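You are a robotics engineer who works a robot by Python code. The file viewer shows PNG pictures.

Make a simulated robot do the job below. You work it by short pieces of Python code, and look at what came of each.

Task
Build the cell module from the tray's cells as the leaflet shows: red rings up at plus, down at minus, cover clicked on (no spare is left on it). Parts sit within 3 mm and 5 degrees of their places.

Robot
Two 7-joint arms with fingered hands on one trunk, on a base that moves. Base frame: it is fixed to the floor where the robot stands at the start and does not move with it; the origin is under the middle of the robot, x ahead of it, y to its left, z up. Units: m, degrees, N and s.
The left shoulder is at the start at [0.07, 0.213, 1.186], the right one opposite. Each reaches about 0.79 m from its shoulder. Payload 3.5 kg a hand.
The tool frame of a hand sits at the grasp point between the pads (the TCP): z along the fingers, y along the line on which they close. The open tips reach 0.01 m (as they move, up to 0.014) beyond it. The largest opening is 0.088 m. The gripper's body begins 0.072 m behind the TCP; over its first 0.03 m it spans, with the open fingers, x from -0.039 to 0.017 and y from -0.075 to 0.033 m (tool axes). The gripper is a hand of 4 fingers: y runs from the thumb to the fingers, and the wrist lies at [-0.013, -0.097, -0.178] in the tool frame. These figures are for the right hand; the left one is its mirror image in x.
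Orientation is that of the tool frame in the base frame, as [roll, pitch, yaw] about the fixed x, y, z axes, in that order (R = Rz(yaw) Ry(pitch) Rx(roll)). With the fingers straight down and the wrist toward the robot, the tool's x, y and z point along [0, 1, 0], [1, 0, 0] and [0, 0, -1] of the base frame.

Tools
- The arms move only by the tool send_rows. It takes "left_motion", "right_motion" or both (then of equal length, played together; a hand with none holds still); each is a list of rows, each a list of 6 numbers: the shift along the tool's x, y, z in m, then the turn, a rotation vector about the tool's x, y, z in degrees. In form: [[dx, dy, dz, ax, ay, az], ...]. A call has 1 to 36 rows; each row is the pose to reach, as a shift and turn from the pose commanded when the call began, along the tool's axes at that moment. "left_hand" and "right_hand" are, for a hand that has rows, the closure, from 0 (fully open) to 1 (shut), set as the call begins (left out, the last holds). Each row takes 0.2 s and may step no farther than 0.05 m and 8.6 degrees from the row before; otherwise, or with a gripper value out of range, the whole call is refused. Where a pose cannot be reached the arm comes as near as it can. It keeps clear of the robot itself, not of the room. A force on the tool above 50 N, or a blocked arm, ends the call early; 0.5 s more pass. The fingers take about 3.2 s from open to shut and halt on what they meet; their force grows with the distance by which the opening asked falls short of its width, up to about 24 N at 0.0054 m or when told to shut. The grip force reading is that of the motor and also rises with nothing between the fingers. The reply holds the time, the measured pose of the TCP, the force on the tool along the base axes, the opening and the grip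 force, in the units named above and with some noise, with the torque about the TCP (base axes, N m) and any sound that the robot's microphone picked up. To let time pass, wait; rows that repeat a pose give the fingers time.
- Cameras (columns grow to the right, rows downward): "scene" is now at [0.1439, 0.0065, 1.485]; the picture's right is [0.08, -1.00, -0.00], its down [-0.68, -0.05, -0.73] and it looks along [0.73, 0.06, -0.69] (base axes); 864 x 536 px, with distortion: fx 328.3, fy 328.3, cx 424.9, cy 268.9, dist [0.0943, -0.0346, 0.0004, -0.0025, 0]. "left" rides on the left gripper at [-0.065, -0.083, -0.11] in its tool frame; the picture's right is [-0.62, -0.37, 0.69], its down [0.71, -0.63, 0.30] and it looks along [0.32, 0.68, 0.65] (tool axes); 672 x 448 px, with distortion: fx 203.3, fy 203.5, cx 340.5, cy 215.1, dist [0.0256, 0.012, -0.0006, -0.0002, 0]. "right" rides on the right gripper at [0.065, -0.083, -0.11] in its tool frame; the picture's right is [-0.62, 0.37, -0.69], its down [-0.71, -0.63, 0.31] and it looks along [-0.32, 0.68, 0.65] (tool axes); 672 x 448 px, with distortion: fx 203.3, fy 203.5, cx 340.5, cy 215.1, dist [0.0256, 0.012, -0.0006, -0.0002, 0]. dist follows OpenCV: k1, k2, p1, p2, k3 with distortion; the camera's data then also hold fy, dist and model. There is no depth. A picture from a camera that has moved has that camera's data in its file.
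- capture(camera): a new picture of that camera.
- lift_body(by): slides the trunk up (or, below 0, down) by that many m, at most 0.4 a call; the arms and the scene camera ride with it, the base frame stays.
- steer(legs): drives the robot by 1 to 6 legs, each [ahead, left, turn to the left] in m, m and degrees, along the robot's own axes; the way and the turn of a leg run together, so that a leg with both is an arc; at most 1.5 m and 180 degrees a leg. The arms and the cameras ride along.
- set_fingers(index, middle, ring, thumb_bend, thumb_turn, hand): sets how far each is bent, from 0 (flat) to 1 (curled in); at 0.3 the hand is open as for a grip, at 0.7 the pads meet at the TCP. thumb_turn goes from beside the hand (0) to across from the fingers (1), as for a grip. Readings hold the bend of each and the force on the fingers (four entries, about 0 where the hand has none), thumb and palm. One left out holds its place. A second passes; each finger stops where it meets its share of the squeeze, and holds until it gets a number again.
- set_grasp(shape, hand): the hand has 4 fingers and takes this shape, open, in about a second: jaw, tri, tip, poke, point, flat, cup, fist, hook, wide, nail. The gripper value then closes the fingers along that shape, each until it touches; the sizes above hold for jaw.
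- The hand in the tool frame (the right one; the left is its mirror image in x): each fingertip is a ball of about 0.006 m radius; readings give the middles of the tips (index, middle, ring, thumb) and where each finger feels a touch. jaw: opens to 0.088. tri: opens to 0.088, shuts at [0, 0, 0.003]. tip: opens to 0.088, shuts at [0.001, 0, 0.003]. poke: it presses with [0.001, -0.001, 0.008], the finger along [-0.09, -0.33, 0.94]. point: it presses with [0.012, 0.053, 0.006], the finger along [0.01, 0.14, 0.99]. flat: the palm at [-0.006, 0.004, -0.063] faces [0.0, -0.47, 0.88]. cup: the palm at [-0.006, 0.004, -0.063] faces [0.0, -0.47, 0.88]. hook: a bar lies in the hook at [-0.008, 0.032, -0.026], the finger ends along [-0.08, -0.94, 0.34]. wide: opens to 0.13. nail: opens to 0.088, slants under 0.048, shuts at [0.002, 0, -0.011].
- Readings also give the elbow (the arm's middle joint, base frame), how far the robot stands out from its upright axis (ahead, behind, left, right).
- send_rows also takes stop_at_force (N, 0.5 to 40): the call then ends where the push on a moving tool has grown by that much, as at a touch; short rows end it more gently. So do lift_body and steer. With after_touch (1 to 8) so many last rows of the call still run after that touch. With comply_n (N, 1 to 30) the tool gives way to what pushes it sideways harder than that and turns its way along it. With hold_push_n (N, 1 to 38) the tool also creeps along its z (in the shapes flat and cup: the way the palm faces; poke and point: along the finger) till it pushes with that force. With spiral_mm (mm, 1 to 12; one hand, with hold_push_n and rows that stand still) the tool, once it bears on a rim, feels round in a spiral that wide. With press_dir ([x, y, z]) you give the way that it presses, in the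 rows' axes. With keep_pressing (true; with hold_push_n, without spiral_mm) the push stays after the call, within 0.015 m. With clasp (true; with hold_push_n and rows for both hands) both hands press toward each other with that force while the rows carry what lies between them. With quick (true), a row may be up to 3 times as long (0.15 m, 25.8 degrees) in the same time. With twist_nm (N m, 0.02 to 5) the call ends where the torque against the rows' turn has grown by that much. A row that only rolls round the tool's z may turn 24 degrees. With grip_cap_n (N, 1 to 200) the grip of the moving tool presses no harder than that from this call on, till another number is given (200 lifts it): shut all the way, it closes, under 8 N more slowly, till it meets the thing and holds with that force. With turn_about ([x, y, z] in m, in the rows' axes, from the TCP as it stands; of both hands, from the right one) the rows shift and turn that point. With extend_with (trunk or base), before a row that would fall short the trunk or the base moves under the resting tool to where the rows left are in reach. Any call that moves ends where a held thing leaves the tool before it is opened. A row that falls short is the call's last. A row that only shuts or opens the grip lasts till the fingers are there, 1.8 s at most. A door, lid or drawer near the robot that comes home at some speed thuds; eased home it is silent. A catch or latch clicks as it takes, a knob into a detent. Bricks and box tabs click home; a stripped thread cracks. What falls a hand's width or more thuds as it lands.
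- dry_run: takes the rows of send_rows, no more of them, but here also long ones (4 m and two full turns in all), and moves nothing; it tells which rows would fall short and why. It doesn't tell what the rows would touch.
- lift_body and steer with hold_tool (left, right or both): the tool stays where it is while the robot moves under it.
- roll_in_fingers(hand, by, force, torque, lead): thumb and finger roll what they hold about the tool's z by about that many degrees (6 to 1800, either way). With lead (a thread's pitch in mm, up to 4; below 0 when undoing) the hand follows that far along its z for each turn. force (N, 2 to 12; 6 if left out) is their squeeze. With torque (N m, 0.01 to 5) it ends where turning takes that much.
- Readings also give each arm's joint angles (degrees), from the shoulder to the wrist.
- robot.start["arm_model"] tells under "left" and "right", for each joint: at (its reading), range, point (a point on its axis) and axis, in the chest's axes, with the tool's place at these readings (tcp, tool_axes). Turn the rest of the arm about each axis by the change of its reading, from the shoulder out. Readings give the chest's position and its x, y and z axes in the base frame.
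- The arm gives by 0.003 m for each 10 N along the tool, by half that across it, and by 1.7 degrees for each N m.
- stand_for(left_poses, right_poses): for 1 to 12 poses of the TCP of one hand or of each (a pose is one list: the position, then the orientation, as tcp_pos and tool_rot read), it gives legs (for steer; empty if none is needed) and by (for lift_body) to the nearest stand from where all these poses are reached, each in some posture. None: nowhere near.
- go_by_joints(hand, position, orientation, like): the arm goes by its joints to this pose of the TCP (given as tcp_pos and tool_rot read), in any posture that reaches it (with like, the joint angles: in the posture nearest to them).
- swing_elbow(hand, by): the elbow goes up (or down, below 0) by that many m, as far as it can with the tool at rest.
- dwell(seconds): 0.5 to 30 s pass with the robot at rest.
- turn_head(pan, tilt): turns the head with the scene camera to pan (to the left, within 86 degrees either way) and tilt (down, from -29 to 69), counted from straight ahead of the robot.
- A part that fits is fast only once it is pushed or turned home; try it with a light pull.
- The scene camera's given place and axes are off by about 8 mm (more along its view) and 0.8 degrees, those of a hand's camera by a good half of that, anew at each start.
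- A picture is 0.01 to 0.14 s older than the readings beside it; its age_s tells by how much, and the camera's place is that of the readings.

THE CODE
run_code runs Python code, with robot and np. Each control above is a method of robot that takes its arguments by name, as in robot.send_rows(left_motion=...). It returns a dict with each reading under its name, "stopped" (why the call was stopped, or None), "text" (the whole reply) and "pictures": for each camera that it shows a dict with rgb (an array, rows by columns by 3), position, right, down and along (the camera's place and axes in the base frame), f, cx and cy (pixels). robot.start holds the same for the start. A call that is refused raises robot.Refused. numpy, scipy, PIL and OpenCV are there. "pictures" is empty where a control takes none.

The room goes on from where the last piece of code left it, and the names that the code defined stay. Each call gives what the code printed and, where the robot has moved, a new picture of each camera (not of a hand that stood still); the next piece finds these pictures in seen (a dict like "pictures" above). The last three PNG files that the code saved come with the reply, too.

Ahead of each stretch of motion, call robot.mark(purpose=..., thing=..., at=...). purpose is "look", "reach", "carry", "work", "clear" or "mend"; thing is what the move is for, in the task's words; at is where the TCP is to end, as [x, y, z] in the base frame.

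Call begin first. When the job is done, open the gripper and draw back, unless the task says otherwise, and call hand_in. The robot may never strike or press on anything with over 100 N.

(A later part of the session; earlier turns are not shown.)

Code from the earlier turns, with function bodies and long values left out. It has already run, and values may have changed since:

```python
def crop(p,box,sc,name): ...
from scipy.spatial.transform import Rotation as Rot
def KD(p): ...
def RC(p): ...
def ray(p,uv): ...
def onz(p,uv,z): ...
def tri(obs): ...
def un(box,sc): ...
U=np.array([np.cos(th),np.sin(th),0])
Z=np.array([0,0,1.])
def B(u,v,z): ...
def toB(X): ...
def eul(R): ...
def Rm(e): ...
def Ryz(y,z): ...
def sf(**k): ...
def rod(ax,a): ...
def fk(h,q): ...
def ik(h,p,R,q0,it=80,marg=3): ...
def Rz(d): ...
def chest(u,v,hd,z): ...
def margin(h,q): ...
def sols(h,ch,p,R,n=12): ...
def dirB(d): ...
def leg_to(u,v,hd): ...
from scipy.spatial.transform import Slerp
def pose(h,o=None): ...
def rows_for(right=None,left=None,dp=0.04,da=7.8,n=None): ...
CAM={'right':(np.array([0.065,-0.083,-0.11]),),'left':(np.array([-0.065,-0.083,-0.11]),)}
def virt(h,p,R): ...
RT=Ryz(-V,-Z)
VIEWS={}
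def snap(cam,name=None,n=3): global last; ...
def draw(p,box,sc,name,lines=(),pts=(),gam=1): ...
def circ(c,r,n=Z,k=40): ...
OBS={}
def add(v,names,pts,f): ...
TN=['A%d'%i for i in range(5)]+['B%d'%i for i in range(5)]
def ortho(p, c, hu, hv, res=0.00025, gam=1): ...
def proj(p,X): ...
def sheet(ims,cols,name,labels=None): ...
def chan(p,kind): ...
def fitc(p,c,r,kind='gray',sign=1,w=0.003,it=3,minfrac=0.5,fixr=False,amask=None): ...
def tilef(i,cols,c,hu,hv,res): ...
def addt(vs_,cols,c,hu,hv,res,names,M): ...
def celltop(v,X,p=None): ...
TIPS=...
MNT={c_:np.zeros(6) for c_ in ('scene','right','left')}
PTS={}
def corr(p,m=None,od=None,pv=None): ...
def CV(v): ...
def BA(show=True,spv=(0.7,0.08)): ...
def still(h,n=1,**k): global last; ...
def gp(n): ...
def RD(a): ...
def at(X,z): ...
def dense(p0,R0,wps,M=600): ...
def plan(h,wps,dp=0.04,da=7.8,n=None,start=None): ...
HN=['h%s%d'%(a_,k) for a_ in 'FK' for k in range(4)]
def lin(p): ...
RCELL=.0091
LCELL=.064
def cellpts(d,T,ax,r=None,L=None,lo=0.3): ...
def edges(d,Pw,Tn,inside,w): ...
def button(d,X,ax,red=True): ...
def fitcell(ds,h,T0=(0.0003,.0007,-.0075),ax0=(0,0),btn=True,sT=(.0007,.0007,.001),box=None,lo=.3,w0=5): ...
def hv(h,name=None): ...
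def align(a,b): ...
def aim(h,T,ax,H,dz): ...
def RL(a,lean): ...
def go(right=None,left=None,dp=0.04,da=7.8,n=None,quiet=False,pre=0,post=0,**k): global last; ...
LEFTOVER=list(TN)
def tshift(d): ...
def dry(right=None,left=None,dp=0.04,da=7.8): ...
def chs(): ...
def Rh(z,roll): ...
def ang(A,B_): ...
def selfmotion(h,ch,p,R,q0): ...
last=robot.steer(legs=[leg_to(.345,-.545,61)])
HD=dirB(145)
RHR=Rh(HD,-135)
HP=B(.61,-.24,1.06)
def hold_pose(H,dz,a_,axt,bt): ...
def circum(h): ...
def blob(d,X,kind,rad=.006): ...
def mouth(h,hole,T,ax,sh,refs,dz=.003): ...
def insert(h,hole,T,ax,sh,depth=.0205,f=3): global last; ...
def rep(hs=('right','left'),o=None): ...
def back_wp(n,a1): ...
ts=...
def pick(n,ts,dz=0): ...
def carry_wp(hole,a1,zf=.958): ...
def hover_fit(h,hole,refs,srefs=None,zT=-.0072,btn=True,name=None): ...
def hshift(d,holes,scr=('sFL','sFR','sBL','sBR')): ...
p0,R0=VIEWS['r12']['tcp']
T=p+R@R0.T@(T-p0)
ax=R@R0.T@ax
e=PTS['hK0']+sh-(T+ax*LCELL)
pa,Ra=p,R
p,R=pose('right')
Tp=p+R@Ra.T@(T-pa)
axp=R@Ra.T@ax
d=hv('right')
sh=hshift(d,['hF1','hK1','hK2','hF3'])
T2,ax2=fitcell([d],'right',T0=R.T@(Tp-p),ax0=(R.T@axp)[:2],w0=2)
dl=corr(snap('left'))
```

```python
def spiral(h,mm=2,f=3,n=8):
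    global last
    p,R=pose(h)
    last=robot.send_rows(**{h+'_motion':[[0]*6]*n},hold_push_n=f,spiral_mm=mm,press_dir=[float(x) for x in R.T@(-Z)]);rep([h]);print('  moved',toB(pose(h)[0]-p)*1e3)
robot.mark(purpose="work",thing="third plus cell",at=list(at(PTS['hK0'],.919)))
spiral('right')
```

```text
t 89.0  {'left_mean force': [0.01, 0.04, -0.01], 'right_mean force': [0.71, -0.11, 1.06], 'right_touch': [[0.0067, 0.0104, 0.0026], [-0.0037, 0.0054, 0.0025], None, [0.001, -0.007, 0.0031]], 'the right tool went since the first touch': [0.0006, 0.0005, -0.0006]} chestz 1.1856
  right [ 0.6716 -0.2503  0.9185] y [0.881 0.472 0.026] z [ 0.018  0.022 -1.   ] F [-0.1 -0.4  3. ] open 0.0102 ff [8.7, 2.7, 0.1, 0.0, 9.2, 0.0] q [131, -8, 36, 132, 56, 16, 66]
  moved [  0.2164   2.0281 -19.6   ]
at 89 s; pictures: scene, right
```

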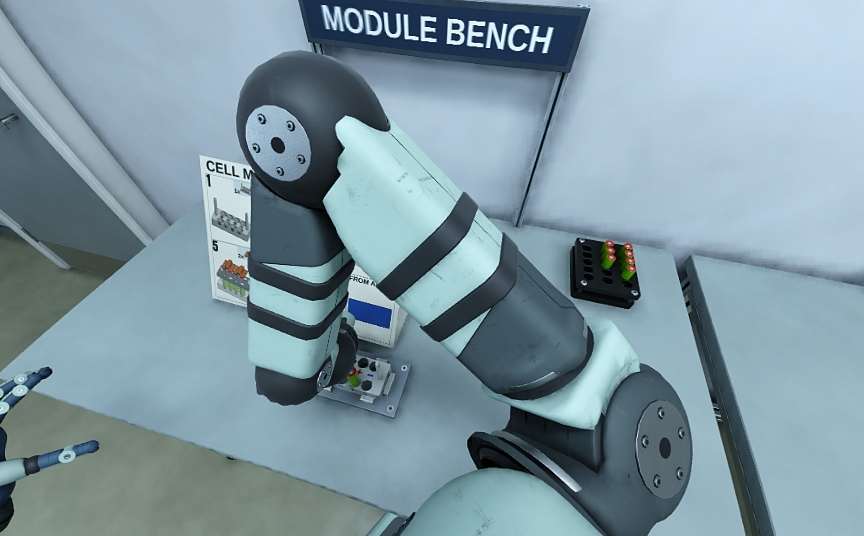

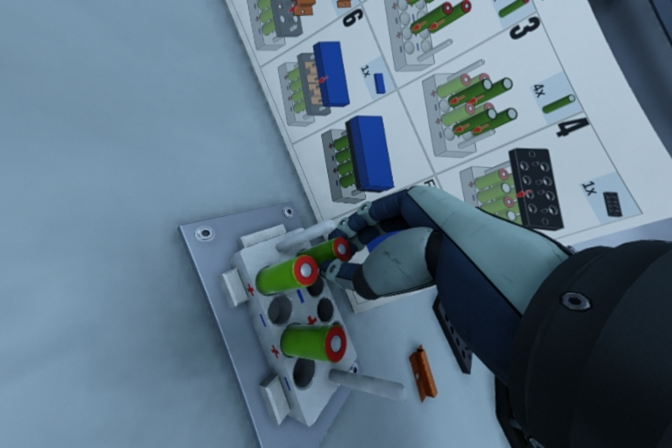

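```python
p,R=pose('right')
robot.mark(purpose="clear",thing="third plus cell",at=list(at(p,.96)))
still('right',1,right_hand=0.75)
robot.mark(purpose="reach",thing="fourth plus cell",at=list(gp('B1')))
for n in TN: PTS[n]=PTS[n]+0.0015*U
def pick(n,ts,dz=0):
    G=gp(n)+(ts[n] if n in ts else np.median(list(ts.values()),0))+dz*Z
    go(right=[(at(G,.932),RT,.008),(G,RT,.01)]);still('right',1,right_hand=1.0,grip_cap_n=16);LEFTOVER.remove(n);print('  centre',circum('right'))
wp=back_wp('B1',28)
assert dry(right=wp)
go(right=wp);d=hv('right');ts=tshift(d)
assert len(ts)>=3 and np.linalg.norm(np.median(list(ts.values()),0))<.004
pick('B1',ts)
assert last['right_opening']>.007
wp=carry_wp('hK2',22)
if dry(right=wp):
    robot.mark(purpose="carry",thing="fourth plus cell",at=list(at(PTS['hK2'],.92)))
    go(right=wp);T,ax,sh=hover_fit('right','hK2',['hF1','hK1','hK3','hF3'],name='r13')
```

```text
t 90.5  {'left_mean force': [-0.17, 0.03, -0.17], 'right_mean force': [0.21, -0.07, 0.82]} chestz 1.1856
  right [ 0.672  -0.2509  0.9177] y [0.88  0.474 0.024] z [ 0.016  0.022 -1.   ] F [ 0.  -0.5 -0.1] open 0.0218 ff [0.1, 0.0, 0.0, 0.0, 0.0, 0.0] q [131, -8, 36, 132, 56, 16, 66]
    tips [[0.0084, 0.0173, 0.0046], [-0.0074, 0.0165, 0.0029], [-0.0208, -0.0065, -0.0474], [-0.0005, -0.0176, 0.0023]]
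[23] ['right hand would fall short: row 8, 9, 10, 11, 12, 13, 14, 15 (row 8: joint 4 at its end (1 is at the shoulder); short by 0.03 m and 7.0 degrees; another posture of the arm reaches the last pose; with extend_with the robot looks for a place from which the rows are in reach)']
Traceback (most recent call last):
  File "code50", line 11, in <module>
    assert dry(right=wp)
           ~~~^^^^^^^^^^
AssertionError
at 91 s; pictures: scene, right
```

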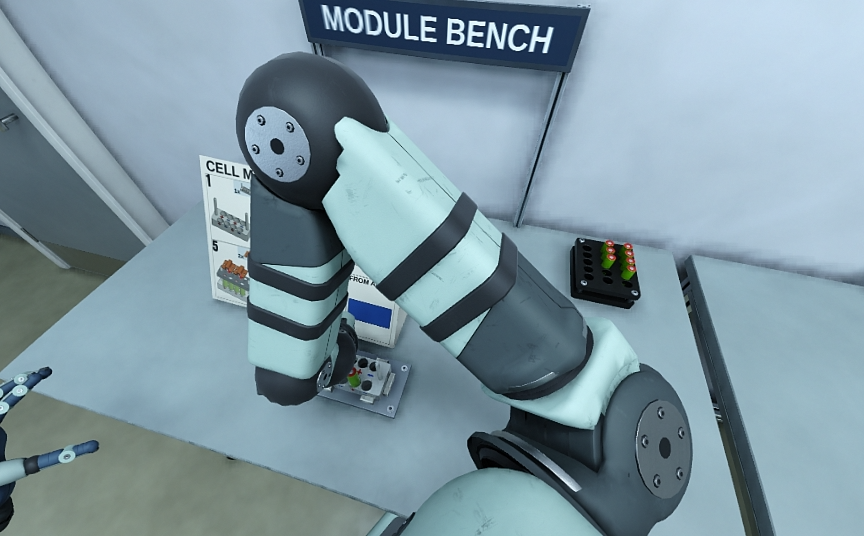

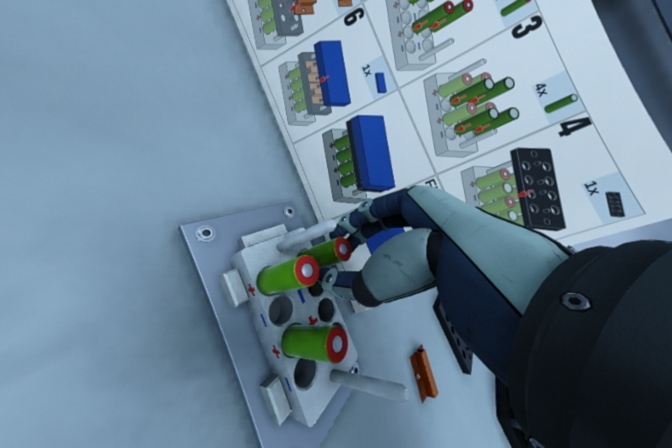

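```python
def back_wp(n,a1):
    p,R=pose('right');G=gp(n)
    return [(at(p,.96),R,.02),(at(p,.985)+B(.012,-.012,0),RD(a1-6),.035),(B(.745,-.35,1.005),RD(min(-22,a1-30))),(B(.86,-.49,1.0),RD(-60)),(at(G,.975)+B(-.012,.02,0),RD(-88)),(at(G,.94),RT,.02)]
def carry_wp(hole,a1,zf=.958):
    p,R=pose('right');H=PTS[hole];a0=-90
    return [(at(p,.96),R,.014),(at(p,.995)+B(-.004,.006,0),RD(a0),.03),(B(.86,-.49,1.02),RD(-60)),(B(.745,-.36,1.02),RD(-20)),(at(H,1.003)+B(.018,-.012,0),RD(a1-8)),(at(H,.98)+B(.002,0,0),RD(a1),.03),(at(H,zf),RD(a1),.02)]
wp=back_wp('B1',28)
assert dry(right=wp)
go(right=wp);d=hv('right');ts=tshift(d)
assert len(ts)>=3 and np.linalg.norm(np.median(list(ts.values()),0))<.004
pick('B1',ts)
assert last['right_opening']>.007
wp=carry_wp('hK2',15)
if dry(right=wp):
    robot.mark(purpose="carry",thing="fourth plus cell",at=list(at(PTS['hK2'],.92)))
    go(right=wp);T,ax,sh=hover_fit('right','hK2',['hF1','hK1','hK3','hF3'],name='r13')
```

```text
[25] ['every row is in reach']
t 96.7  {} chestz 1.1857
  right [ 1.0222 -0.7707  0.9416] y [-0.002 -1.    -0.005] z [-0.002  0.005 -1.   ] F [-0.1  0.6  0. ] open 0.0217 ff [0.1, 0.1, 0.0, 0.0, 0.0, 0.0] q [149, 50, -52, 87, 42, -26, 63]
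  tray [('A2', [-0.3, 0.8]), ('A3', [-0.3, 0.8]), ('A4', [-0.5, 0.9]), ('B1', [-0.3, 1.5]), ('B2', [-0.0, 0.6]), ('B3', [-0.1, 1.0]), ('B4', [-0.2, 1.1])]
t 98.0  {} chestz 1.1857
  right [ 1.024  -0.7671  0.914 ] y [-0.003 -1.     0.005] z [-0.    -0.005 -1.   ] F [0.3 0.  0.5] open 0.0217 ff [0.0, 0.0, 0.0, 0.0, 0.0, 0.0] q [144, 53, -47, 86, 42, -23, 64]
t 99.3  {'left_mean force': [-0.04, 0.16, -0.12], 'right_mean force': [-0.02, -0.2, 0.23], 'right_touch': [[0.0047, 0.0077, 0.0043], [-0.0044, 0.0091, 0.002], None, [0.0002, -0.0078, 0.0017]]} chestz 1.1857
  right [ 1.0239 -0.7673  0.9139] y [-0.002 -1.     0.007] z [-0.    -0.007 -1.   ] F [ 0.6  0.  -1.2] open 0.0091 ff [6.4, 5.8, 0.0, 0.1, 10.6, 0.1] q [144, 53, -47, 86, 42, -23, 64]
    tips [[0.0082, 0.0112, 0.0039], [-0.0078, 0.0111, 0.0033], [-0.0209, -0.006, -0.0504], [0.0, -0.0115, 0.0026]]
  centre [0.0003 0.0008]
[25] ['every row is in reach']
t 105.6  {'right_touch': [[0.0065, 0.0071, 0.0026], [-0.0044, 0.0078, 0.0043], None, [-0.0006, -0.0091, 0.0017]]} chestz 1.1864
  right [ 0.6698 -0.295   0.9569] y [0.965 0.26  0.009] z [ 0.008  0.004 -1.   ] F [-1.   0.1 -0.6] open 0.0088 ff [9.5, 9.8, 0.1, 0.0, 15.6, 0.0] q [144, -10, 38, 140, 51, 2, 80]
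  refs [('hF1', [-1.2, 1.3]), ('hF3', [-0.9, 1.3])]
  cell top(tool mm) [-0.2015  0.4027 -7.0935] tilt deg [-0.2581 -1.0546] bottom(tool) [-0.4898 -0.775  56.895 ] n [40] rms 1.08
  end - hole [-0.9925 -2.8498 18.8179] [-0.0086 -0.0052 -0.9999]
at 106 s; pictures: scene, right, fit.png
```

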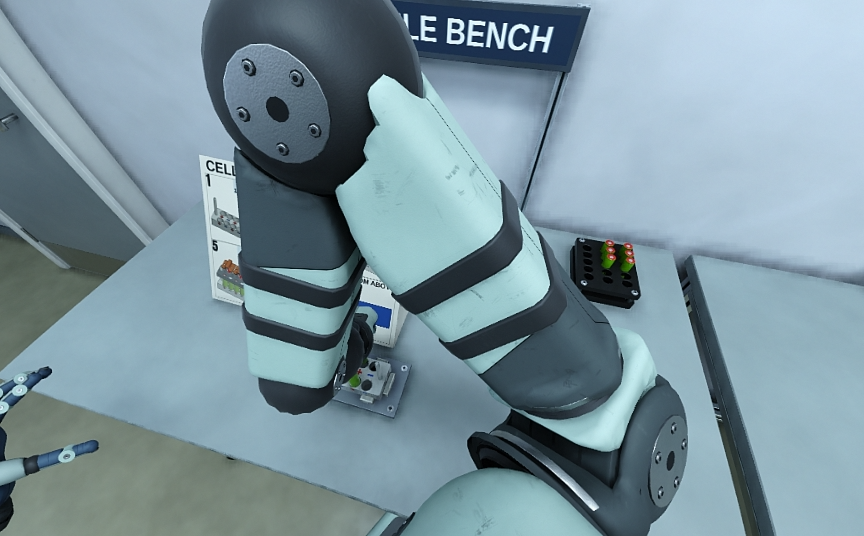

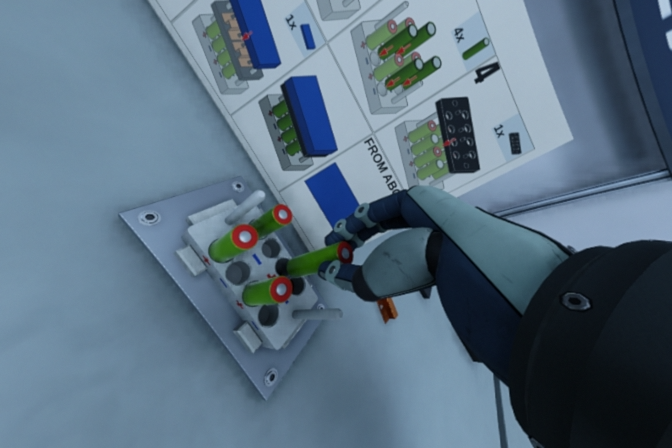

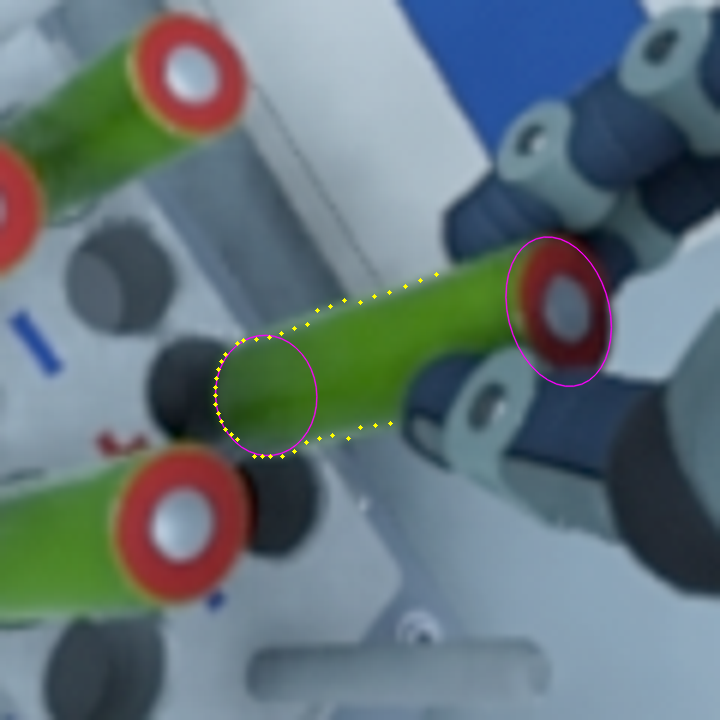

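```python
T,ax,sh=mouth('right','hK2',T,ax,sh,['hF1','hK1','hF3'])
e=PTS['hK2']+sh-(T+ax*LCELL)
if np.linalg.norm(e[:2])<.003: insert('right','hK2',T,ax,sh,depth=.016,f=5)
```

```text
t 106.8  {'right_touch': [[0.0057, 0.0067, 0.0031], [-0.0049, 0.0079, 0.0036], None, [-0.0004, -0.0092, 0.0015]]} chestz 1.1867
  right [ 0.6718 -0.2932  0.9415] y [0.965 0.262 0.016] z [ 0.014  0.007 -1.   ] F [-0.1  0.3 -0.4] open 0.0088 ff [9.6, 9.8, 0.0, 0.0, 15.6, 0.1] q [140, -11, 37, 138, 54, 4, 81]
  refs [('hF1', [-1.0, 1.0]), ('hF3', [-0.9, 0.6])]
  end - hole [ 1.1885 -0.3183  3.4167] [-0.0023 -0.0017 -1.    ]
t 108.6  {'right_touch': [[0.0061, 0.0075, 0.003], [-0.0038, 0.0076, 0.0047], None, [0.0004, -0.0095, 0.0018]]} chestz 1.1857
  right [ 0.6687 -0.292   0.921 ] y [0.966 0.259 0.021] z [ 0.02   0.007 -1.   ] F [1.7 0.1 0.2] open 0.0088 ff [9.7, 11.6, 0.0, 0.0, 15.2, 0.1] q [133, -11, 38, 137, 58, 7, 84]
  depth mm 17.083254255410463
at 109 s; pictures: scene, right, fit.png
```

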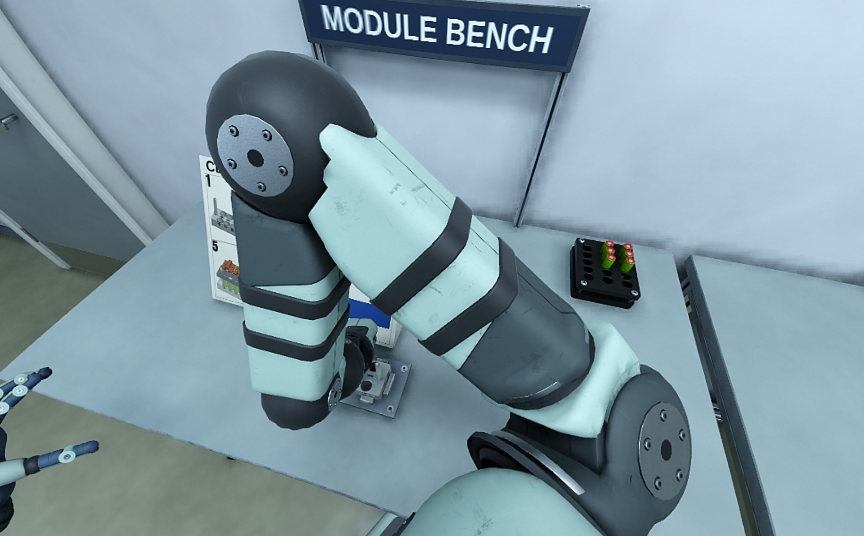

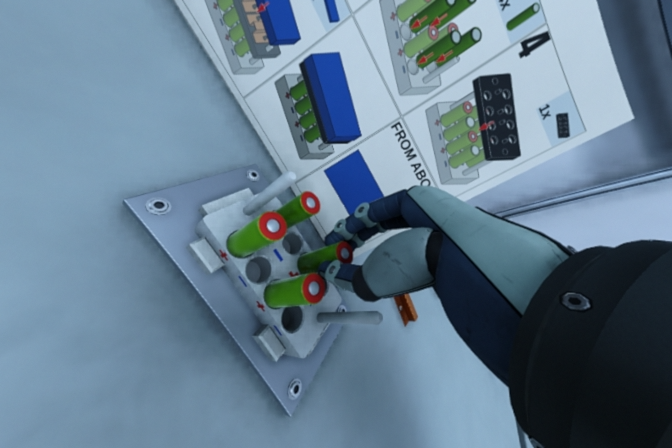

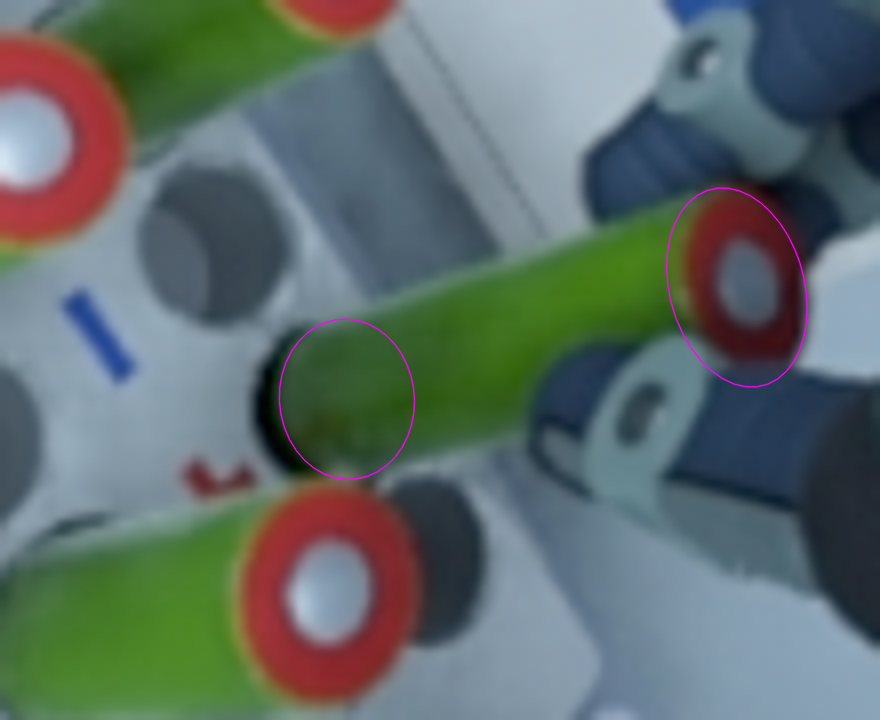

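```python
p,R=pose('right')
robot.mark(purpose="clear",thing="fourth plus cell",at=list(at(p,.96)))
still('right',1,right_hand=0.755)
robot.mark(purpose="reach",thing="first minus cell",at=list(gp('A2')))
wp=back_wp('A2',15)
assert dry(right=wp)
go(right=wp);d=hv('right');ts=tshift(d);snap('scene','s14')
assert len(ts)>=3 and np.linalg.norm(np.median(list(ts.values()),0))<.004
pick('A2',ts,.0015)
def slerp(A,B_,t): return Slerp([0,1],Rot.from_matrix([A,B_]))(t).as_matrix()
def to_hand_wp():
    p,R=pose('right');E=HP-.025*HD
    return [(at(p,.96),R,.014),(at(p,.995)+B(-.004,.006,0),RT,.03),(B(.80,-.50,1.05),slerp(RT,RHR,.55)),(E,RHR)]
for az,rr,rl,hp in [(145,-135,-45,B(.61,-.24,1.06)),(145,-150,-60,B(.61,-.24,1.06)),(155,-150,-45,B(.62,-.28,1.06)),(150,-135,-45,B(.64,-.28,1.06))]:
    HD=dirB(az);RHR=Rh(HD,rr);RHL=Rh(-HD,rl);HP=hp
    dry(right=to_hand_wp(),left=[(HP+.025*HD,RHL)]);ch=chs()
    print([np.round(sols(h,ch,pp,RR,10)[0]) for h,pp,RR in (('right',HP-.025*HD,RHR),('left',HP+.025*HD,RHL))],'wrist',toB(HP-.025*HD+RHR@[-.013,-.097,-.178]),'camR',toB(HP-.025*HD+RHR@CAM['right'][0]),'camL',toB(HP+.025*HD+RHL@CAM['left'][0]))
```

```text
t 110.1  {'left_mean force': [0.0, 0.07, -0.07], 'right_mean force': [1.07, 0.23, 0.17], 'right_touch': [None, None, None, [0.0029, -0.0273, -0.0063]]} chestz 1.1857
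  right [ 0.6682 -0.2918  0.9205] y [0.965 0.262 0.014] z [ 0.013  0.004 -1.   ] F [1.6 0.3 0.4] open 0.0221 ff [0.0, 0.0, 0.0, 0.0, 1.1, 0.0] q [133, -11, 38, 137, 58, 7, 83]
    tips [[0.0082, 0.017, 0.0041], [-0.0085, 0.0171, 0.0033], [-0.0215, -0.0064, -0.0467], [-0.0001, -0.0172, 0.0011]]
[23] ['every row is in reach']
t 115.9  {} chestz 1.185
  right [ 1.0448 -0.7319  0.9398] y [-0.002 -1.    -0.003] z [ 0.     0.003 -1.   ] F [ 0.7  0.3 -0.2] open 0.0198 ff [0.0, 0.0, 0.1, 0.0, 0.1, 0.0] q [148, 55, -36, 78, 59, -24, 55]
  tray [('A2', [0.2, 0.7]), ('A3', [0.1, 0.7]), ('A4', [-0.1, 0.9]), ('B3', [0.2, 1.1]), ('B4', [0.0, 1.2])]
t 117.2  {'right_touch': [None, [-0.0041, 0.0361, -0.0083], None, None]} chestz 1.185
  right [ 1.0445 -0.7285  0.9159] y [-0.003 -1.    -0.002] z [-0.002  0.002 -1.   ] F [-0.9  1.1  0.3] open 0.0195 ff [0.0, 0.4, 0.0, 0.0, 0.0, 0.0] q [143, 58, -32, 76, 58, -23, 57]
t 118.5  {'left_mean force': [0.11, 0.23, -0.15], 'right_mean force': [0.07, -0.13, 0.24], 'right_touch': [[0.0063, 0.008, 0.0046], [-0.0054, 0.0095, 0.0046], None, [-0.0005, -0.0074, 0.0017]]} chestz 1.185
  right [ 1.0447 -0.729   0.9158] y [-0.002 -1.    -0.002] z [-0.002  0.002 -1.   ] F [-0.6 -1.3  0.3] open 0.011 ff [7.4, 7.5, 0.0, 0.1, 13.9, 0.0] q [143, 58, -32, 77, 58, -23, 57]
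    tips [[0.0079, 0.0111, 0.0041], [-0.008, 0.012, 0.0031], [-0.0204, -0.0068, -0.0508], [0.0001, -0.0108, 0.0021]]
  centre [-0.0006  0.0014]
[22, 22] ['every row is in reach']
[array([135.,  33.,   1., 110., -47., -57., 137.]), array([ 56.,  41.,  79., 114., -43., -14., -73.])] wrist [ 0.8104 -0.3078  1.1378] camR [ 0.7806 -0.2317  1.0727] camL [ 0.4394 -0.2483  1.0473]
[22, 22] ['every row is in reach']
[array([141.,  27.,  -8., 116., -48., -46., 121.]), array([ 68.,  41.,  65., 120., -49.,  -1., -60.])] wrist [ 0.7976 -0.3259  1.1505] camR [ 0.7767 -0.2373  1.0994] camL [ 0.4395 -0.2481  1.0748]
[21, 21] ['every row is in reach']
[array([108.,  67.,  72., 113.,  51., -58.,  78.]), array([ 52.,  34.,  73., 123., -54.,  -1., -92.])] wrist [ 0.8197 -0.332   1.1505] camR [ 0.7837 -0.2484  1.0994] camL [ 0.4534 -0.3178  1.0473]
[21, 21] ['every row is in reach']
[array([113.,  66.,  63., 108.,  47., -67.,  89.]), array([ 57.,  31.,  72., 117., -52.,  -3., -83.])] wrist [ 0.8455 -0.3301  1.1378] camR [ 0.8092 -0.2569  1.0727] camL [ 0.4708 -0.3031  1.0473]
at 119 s; pictures: scene, right
```

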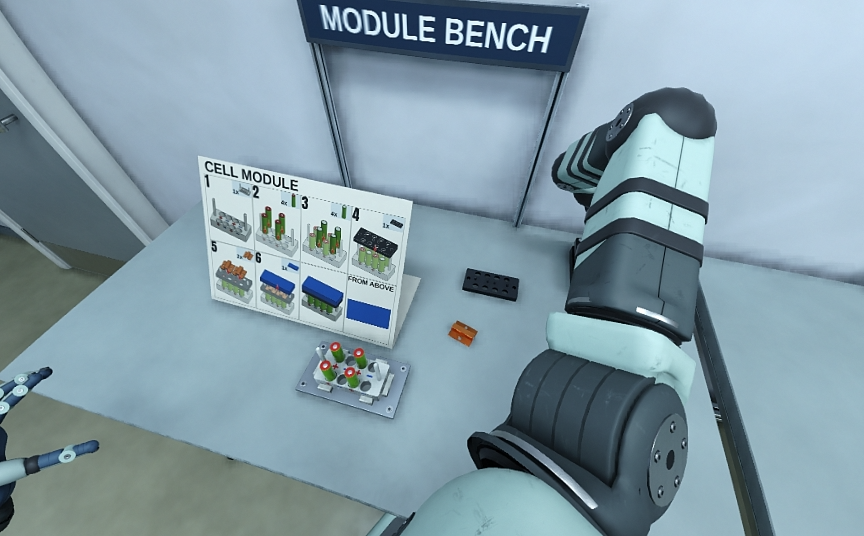

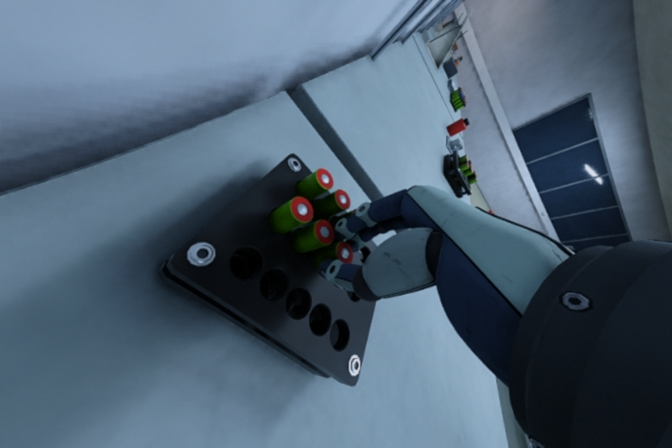

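```python
HS=[((0,0,0),.015),((0,.03,-.025),.02),((0,-.028,-.03),.018),((-.01,-.015,-.085),.045),((-.013,-.064,-.134),.05)]
def dleaf(X):
    b=toB(X);out=[]
    for A,B_ in (((.728,.855),(.879,1.116)),((.728,.855),(.94,.855))):
        A=np.array(A);D=np.array(B_)-A;q=b[[0,2]]-A;t=np.clip(q@D/(D@D),0,1);dv=max(0,-.334-b[1],b[1]-.091);out.append(np.hypot(np.linalg.norm(q-t*D),dv))
    return min(out)
def clear(h,wps,extra=(),start=None,q=None,ch=None,verbose=True):
    p0,R0=start or pose(h);q=np.array(last[h+'_joint angles']) if q is None else q;c,Rc=ch or chs();mx=np.array([1 if h=='right' else -1,1,1]);best=(9,)
    for i,rw in enumerate(plan(h,wps,start=(p0,R0))):
        p=p0+R0@rw[:3];R=R0@Rot.from_rotvec(rw[3:],degrees=True).as_matrix();q,e=ik(h,Rc.T@(p-c),Rc.T@R,q,marg=8);pts=(Rc@fk(h,q)[2].T).T+c
        sp=[('hand%d'%k,p+R@(np.array(x)*mx),r_) for k,(x,r_) in enumerate(HS+list(extra))]+[('cam',p+R@CAM[h][0],.03),('j6',pts[5],.05),('j5',pts[4],.05),('fore',(pts[3]+pts[4])/2,.05),('elb',pts[3],.06)]
        for n,X,r_ in sp:best=min(best,(round(dleaf(X)-r_,3),n,i))
    if verbose:print('  clear of leaflet',h,best,'q',np.round(q))
    return best[0]
def to_hand_wp(z=None):
    p,R=pose('right');E=HP-.025*HD
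    return [(at(p,.96),R,.014),(at(p,.995)+B(-.004,.004,0),RT,.03),(B(.78,-.53,HP[2]-.03),slerp(RT,RHR,.5)),(E,RHR)]
for az,rr,rl,hp in [(145,-150,-45,B(.59,-.24,1.12)),(145,-160,-45,B(.59,-.24,1.10)),(150,-160,-45,B(.58,-.25,1.10)),(145,-165,-40,B(.58,-.22,1.08))]:
    HD=dirB(az);RHR=Rh(HD,rr);RHL=Rh(-HD,rl);HP=hp
    dry(right=to_hand_wp(),left=[(HP+.025*HD,RHL)]);clear('right',to_hand_wp())
```

```text
[23, 23] ['every row is in reach']
  clear of leaflet right (np.float64(0.072), 'cam', 17) q [148.  13. -18. 118. -71. -44. 136.]
[23, 23] ['every row is in reach']
  clear of leaflet right (np.float64(0.073), 'cam', 17) q [148.  10. -20. 123. -66. -37. 120.]
[23, 23] ['every row is in reach']
  clear of leaflet right (np.float64(0.073), 'cam', 17) q [148.  11. -18. 122. -65. -41. 118.]
[23, 23] ['every row is in reach']
  clear of leaflet right (np.float64(0.07), 'cam', 17) q [141.  -0. -24. 122. -76. -27. 117.]
at 119 s; pictures: scene
```

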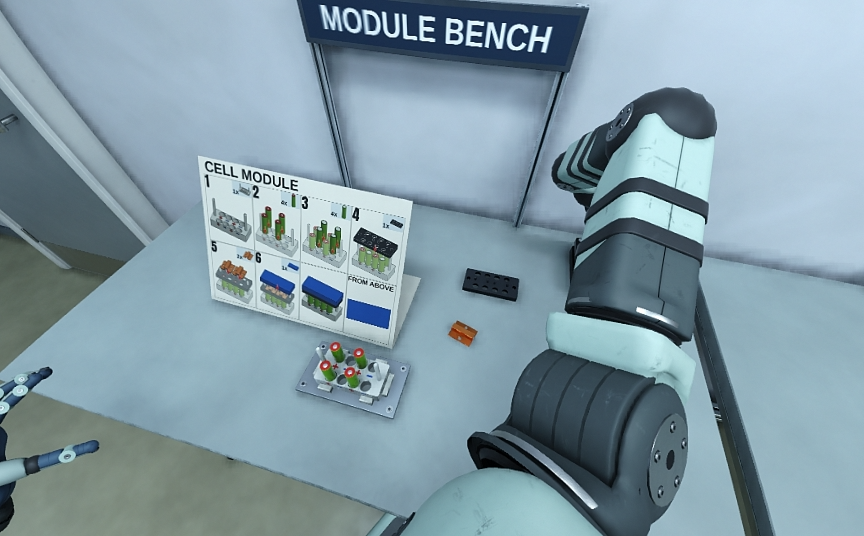

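```python
HD=dirB(145);RHR=Rh(HD,-160);RHL=Rh(-HD,-45);HP=B(.59,-.24,1.10);LPRE=HP+.06*HD
robot.mark(purpose="carry",thing="first minus cell",at=list(HP-.025*HD))
last=robot.set_grasp(shape='tri',hand='left')
go(right=to_hand_wp(),left=[(LPRE,RHL)],left_hand=0.66)
d=hv('right','r15');dl=hv('left','l15');ds=corr(snap('scene','s15'))
T,ax=fitcell([d],'right',T0=np.r_[circum('right'),-.006],sT=(.0007,.0007,.0008))
pl,Rl=pose('left');print(last['left_fingertips'])
cs=[circ(T+ax*t,RCELL,ax) for t in (0,LCELL)]
draw(dl,(290,190,450,320),8,'a.png',cs,pts=[pl+Rl@np.array(t) for t in last['left_fingertips']],gam=.7)
c_=proj(ds,T+ax*.05)[0].astype(int);draw(ds,(c_[0]-70,c_[1]-60,c_[0]+70,c_[1]+60),8,'b.png',cs,pts=[pl+Rl@np.array(t) for t in last['left_fingertips']],gam=.7)
```

```text
t 125.3  {'right_touch': [[0.0057, 0.0075, 0.0036], [-0.0061, 0.0097, 0.0034], None, [0.0004, -0.0078, 0.0025]]} chestz 1.1857
  right [ 0.6109 -0.2526  1.0986] y [-0.195 -0.279 -0.94 ] z [-0.816  0.577 -0.002] F [-0.7 -0.2 -0.5] open 0.0107 ff [7.4, 7.6, 0.0, 0.1, 14.2, 0.0] q [148, 10, -21, 124, -67, -36, 119]
  left [ 0.5391 -0.2041  1.0987] y [0.405 0.577 0.71 ] z [ 0.818 -0.575  0.001] F [-1.  -0.7  0.1] open 0.0286 ff [0.1, 0.1, 0.0, 0.0, 0.0, 0.0] q [78, 48, 54, 122, -58, -12, -65]
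  cell top(tool mm) [-1.5102  1.1514 -5.6298] tilt deg [0.8499 0.4064] bottom(tool) [-0.5609  1.6054 58.3615] n [42] rms 0.94
[[-0.0061, 0.0213, 0.0028], [0.0073, 0.0206, 0.0027], [0.0211, -0.0061, -0.0459], [-0.0001, -0.0209, 0.0027]]
at 125 s; pictures: scene, right, left, fit.png, a.png, b.png
```

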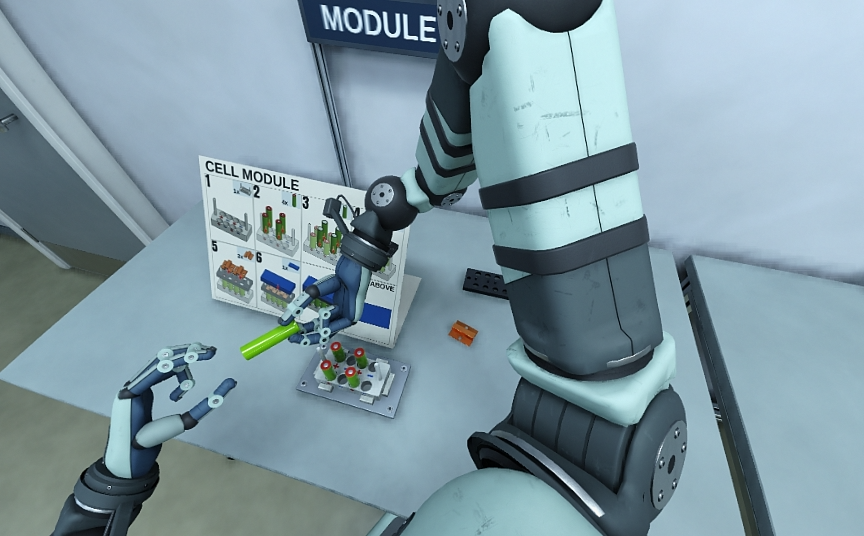

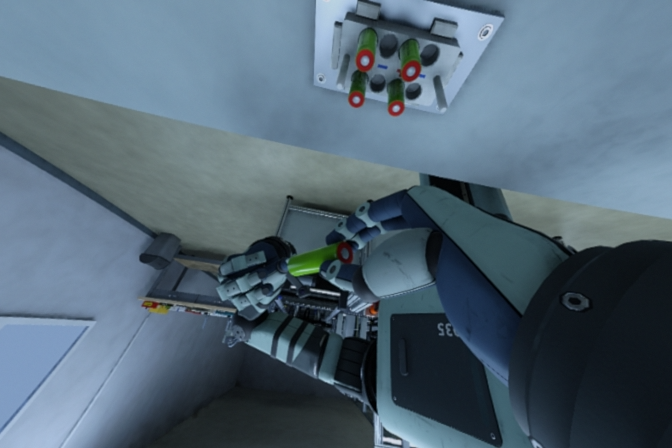

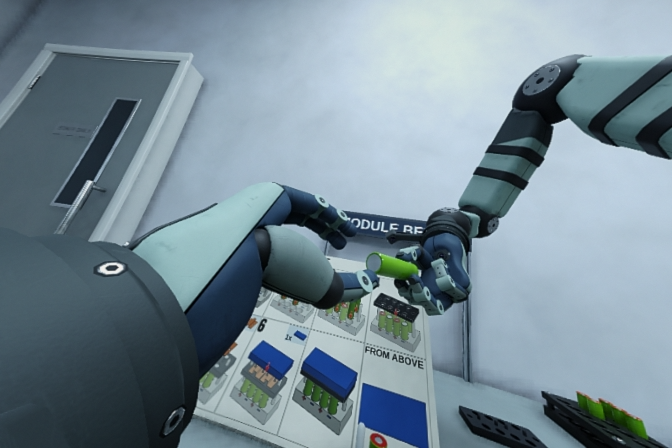

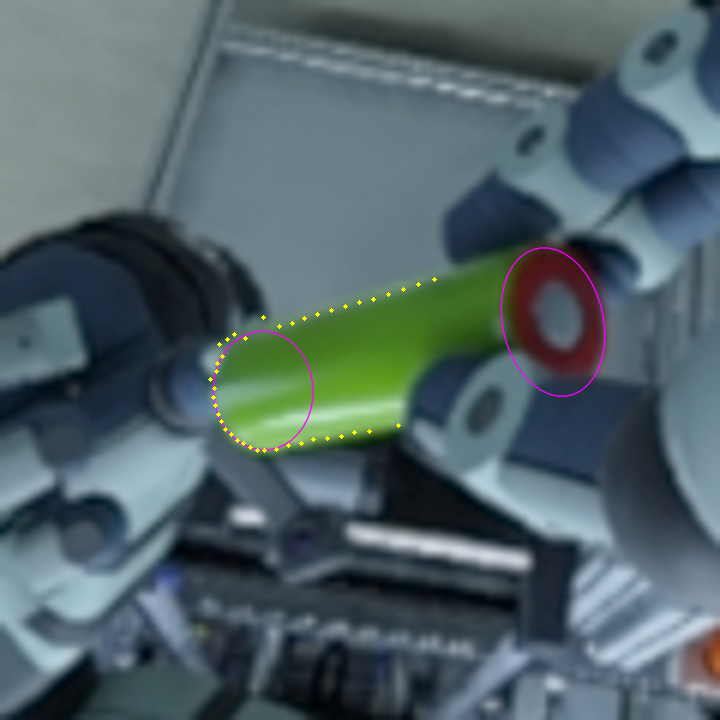

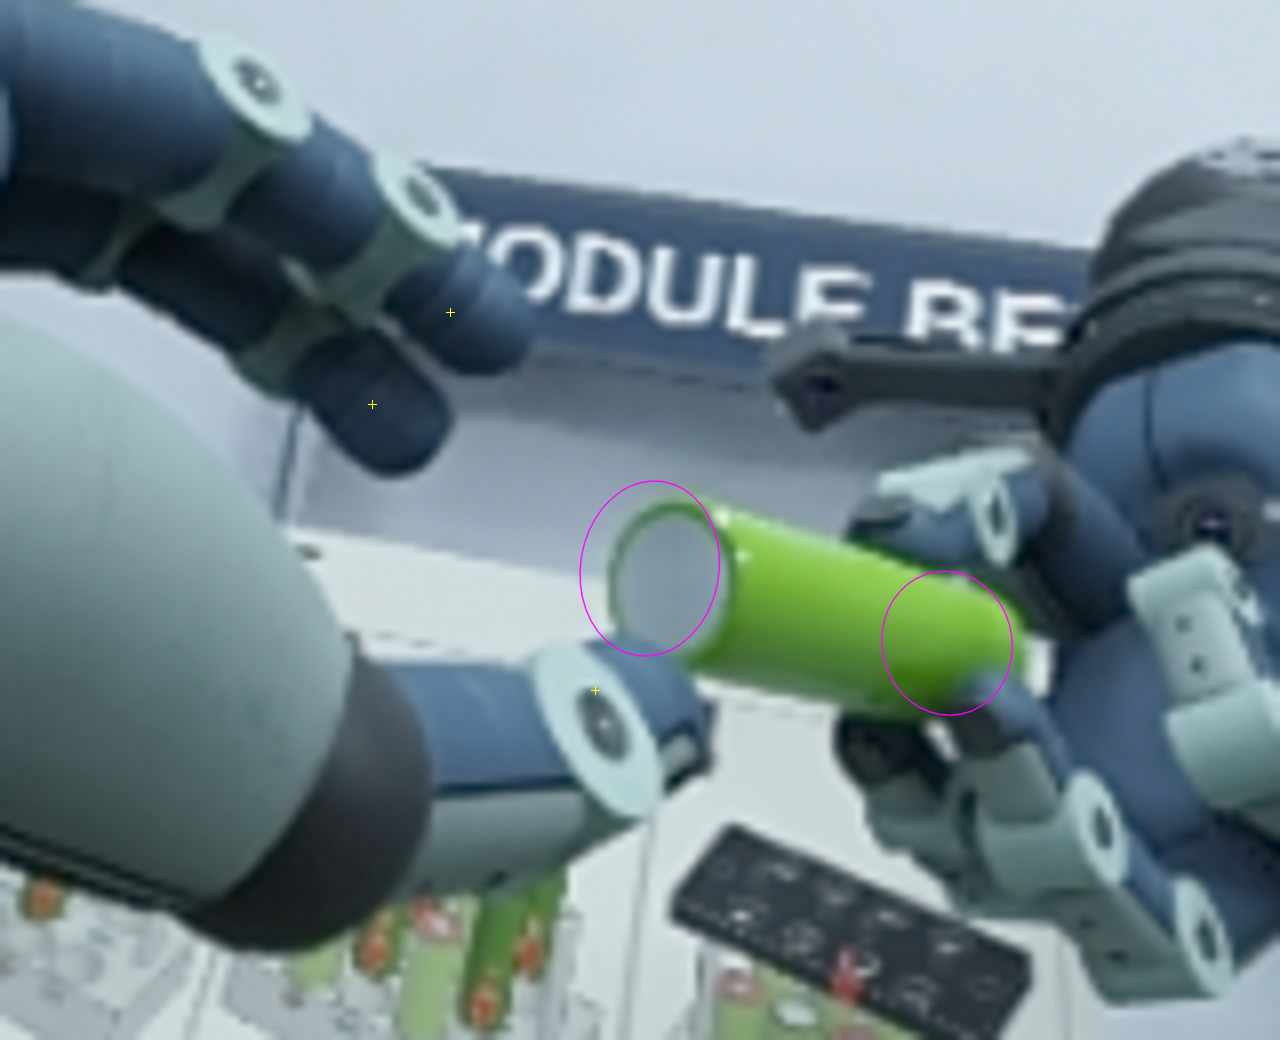

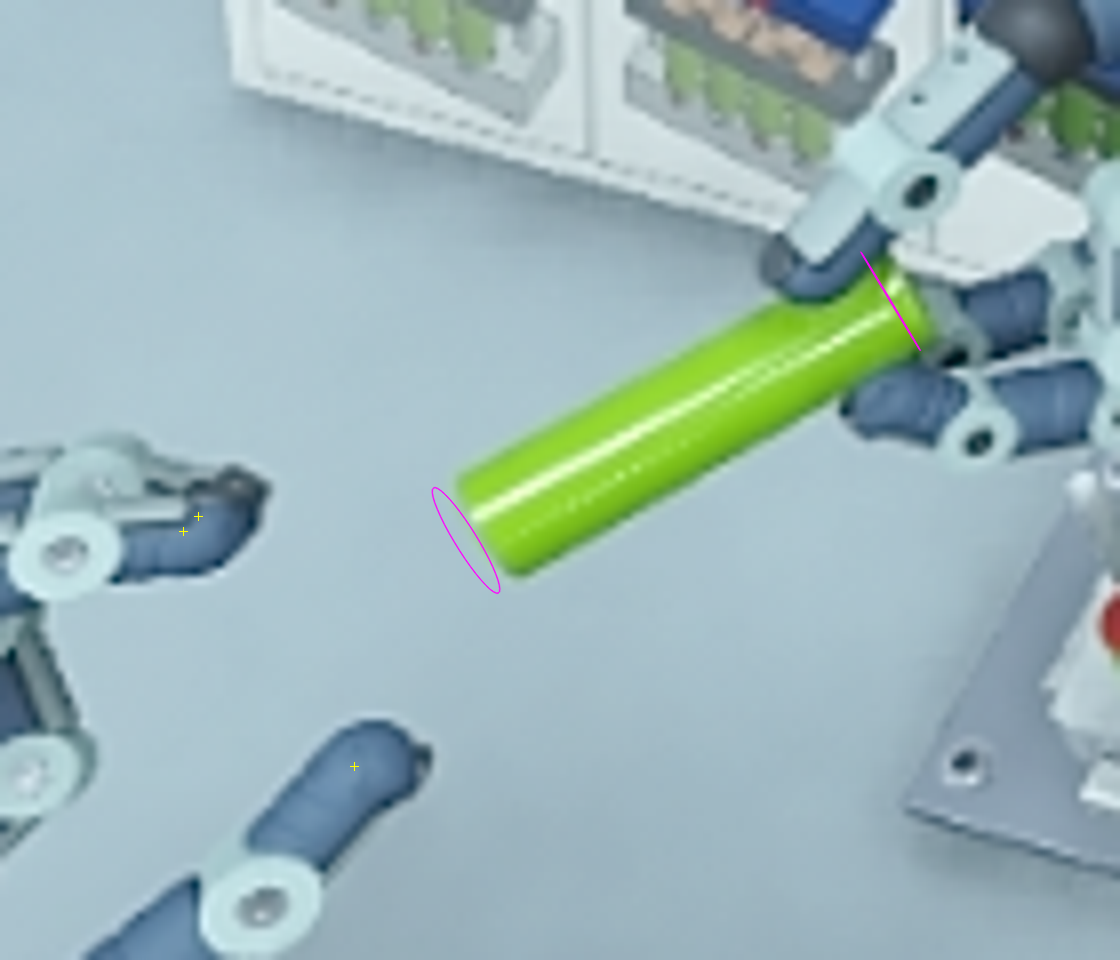

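```python
a=un((290,190),8)
TIPS+=[('left',np.array(t),np.array(a(*q))) for t,q in zip([last['left_fingertips'][i] for i in (0,1,3)],[(482,318),(397,419),(646,704)])]
b=un((c_[0]-70,c_[1]-60),8)
OBS['xend']={'l15':np.array(a(673,584)),'s15':np.array(b(487,527)),'r15':proj(d,T+ax*LCELL)[0]}
OBS['xtop']={'l15':np.array(a(962,650)),'s15':np.array(b(908,294)),'r15':button(d,T,ax)}
OBS['postL']['l10']=np.array(un((470,290),7)(219,655))
for v in ('r6','r7','r10','r12','r13','r15','s9','s14','s15'):
    dd=corr(VIEWS[v]);I=lin(dd).mean(2);got=[]
    for n in HN:
        o=fitc(dd,PTS[n],.0096,I,minfrac=.75)
        if o and o[2]<.2 and abs(o[1]-.0098)<.0004 and np.linalg.norm(o[0]-PTS[n])<.003 and (v in('r6','r7','s9') or n[2] in '13'):OBS[n][v]=proj(dd,o[0])[0];got.append(n)
    for n in ('sFL','sFR','sBL','sBR'):
        if (n=='sBR' and v[0]=='r') or (n=='sBL' and v[0]=='s') or (v=='r12' and n=='sFR'):continue
        X=blob(dd,PTS[n],'dark',.0035)
        if np.linalg.norm(X-PTS[n])<.003:OBS[n][v]=proj(dd,X)[0];got.append(n)
    print(v,got)
for v in ('r8','r11'):
    for n in ('A2','A3','A4','B2','B3','B4'):
        q=celltop(None,PTS[n],corr(VIEWS[v]))
        if q is not None:OBS[n][v]=q
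OLD=(dict(PTS),dict(MNT))
BA(show=('A2','A3','B2','B3','h','post','x','tp','b1'))
```

```text
r6 ['hF0', 'hF1', 'hF3', 'hK0', 'hK1', 'sFL', 'sFR', 'sBL']
r7 ['hF0', 'hF1', 'hK0', 'hK1', 'sFL', 'sFR', 'sBL']
r10 ['sFL', 'sFR', 'sBL']
r12 ['hF1', 'hF3', 'sFL', 'sBL']
r13 ['hF1', 'hF3', 'sFL', 'sFR', 'sBL']
Traceback (most recent call last):
  File "code56", line 15, in <module>
    X=blob(dd,PTS[n],'dark',.0035)
  File "code41", line 10, in blob
    lo,hi=np.median(I[m]),I[m].max();w=np.clip(I-(lo+.35*(hi-lo)),0,None)*m;X=(G*w[...,None]).sum((0,1))/w.sum()
                          ~~~~~~~~^^
ValueError: zero-size array to reduction operation maximum which has no identity
at 125 s; pictures: none, as the robot has not moved
```

```python
def inimg(d,X,m=10): q=proj(d,X)[0];return m<q[0]<d['rgb'].shape[1]-m and m<q[1]<d['rgb'].shape[0]-m
for v in ('r15','s9','s14','s15'):
    dd=corr(VIEWS[v]);I=lin(dd).mean(2);got=[]
    for n in HN:
        o=fitc(dd,PTS[n],.0096,I,minfrac=.75)
        if o and o[2]<.2 and abs(o[1]-.0098)<.0004 and np.linalg.norm(o[0]-PTS[n])<.003 and (v in('s9',) or n[2] in '13'):OBS[n][v]=proj(dd,o[0])[0];got.append(n)
    for n in ('sFL','sFR','sBL','sBR'):
        if not inimg(dd,PTS[n]) or (n=='sBL' and v[0]=='s') or (v=='r15' and n=='sFL'):continue
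        X=blob(dd,PTS[n],'dark',.0035)
        if np.linalg.norm(X-PTS[n])<.003:OBS[n][v]=proj(dd,X)[0];got.append(n)
    print(v,got)
for v in ('r8','r11'):
    for n in ('A2','A3','A4','B2','B3','B4'):
        q=celltop(None,PTS[n],corr(VIEWS[v]))
        if q is not None:OBS[n][v]=q
OLD=(dict(PTS),dict(MNT))
BA(show=('A2','A3','B2','B3','h','post','x','tp','b1'))
```

```text
r15 ['hK1', 'hK3', 'sBR']
s9 ['hF3', 'hK0', 'hK1', 'hK2', 'sFL', 'sFR', 'sBR']
s14 ['hF3', 'sFL', 'sFR', 'sBR']
s15 ['hF3', 'sFL', 'sFR', 'sBR']
{'l0': 0.54, 'l1': 0.43, 'l10': 0.52, 'l15': 0.91, 'l3': 0.46, 'r0': 0.67, 'r1': 0.52, 'r10': 0.28, 'r11': 0.22, 'r12': 0.8, 'r13': 0.74, 'r15': 0.74, 'r2': 0.52, 'r3': 0.47, 'r4': 0.3, 'r5': 0.22, 'r6': 0.32, 'r7': 0.37, 'r8': 0.28, 's0': 0.48, 's1': 0.34, 's14': 0.34, 's15': 0.46, 's2': 0.35, 's3': 0.49, 's4': 0.47, 's9': 0.54, 'sa': 0.58, 'tips': 0.96, 'm': 0.6, 'od': 0.17, 'pv': 0.53}
{'scene': array([ 2.78,  0.64,  1.87, -0.06, -0.15, -0.5 ]), 'right': array([-3.33, -2.28, -3.97,  0.11,  0.36,  0.14]), 'left': array([-5.29, -0.95, -3.27,  0.22,  0.55, -0.06])} 
sd [1.11 1.09 0.73 0.09 0.09 0.07 0.38 0.35 0.45 0.07 0.08 0.06 0.57 0.53 0.88 0.12 0.14 0.09] 
odo {0: array([-1.7712,  0.4034, -0.0782]), 1: array([-0.682 , -0.4266, -0.0127])}
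A2 [ 1.0447 -0.7311  0.9235] [0.5 0.6 0.7]
A3 [ 1.0672 -0.7305  0.9235] [0.5 0.6 0.7]
B2 [ 1.0458 -0.7696  0.9231] [0.5 0.7 0.7]
B3 [ 1.0682 -0.7691  0.923 ] [0.5 0.7 0.7]
postL [ 0.6534 -0.2294  0.9447] [0.4 0.4 0.6]
postR [ 0.6542 -0.3357  0.9446] [0.4 0.3 0.6]
hF0 [ 0.6355 -0.2486  0.8814] [0.4 0.4 0.6]
hK0 [ 0.6716 -0.2484  0.8813] [0.4 0.4 0.6]
hF1 [ 0.6357 -0.2711  0.8812] [0.4 0.4 0.6]
hK1 [ 0.6719 -0.2708  0.8812] [0.4 0.4 0.6]
hF2 [ 0.6361 -0.2937  0.8815] [0.4 0.4 0.7]
hK2 [ 0.672  -0.2933  0.8816] [0.4 0.4 0.7]
hF3 [ 0.6361 -0.3163  0.8813] [0.4 0.3 0.6]
hK3 [ 0.6723 -0.3157  0.8813] [0.4 0.3 0.6]
tpL [ 0.9456 -0.4413  0.8627] [0.6 0.4 1. ]
tpR [ 0.9479 -0.5476  0.8628] [0.6 0.5 0.9]
b1K [ 0.8186 -0.463   0.8546] [0.4 0.4 0.9]
b1F [ 0.7907 -0.4554  0.854 ] [0.4 0.4 0.8]
xend [ 0.5653 -0.2215  1.0979] [0.6 0.5 0.6]
xtop [ 0.6169 -0.2591  1.0988] [0.6 0.5 0.6]
at 125 s; pictures: none, as the robot has not moved
```

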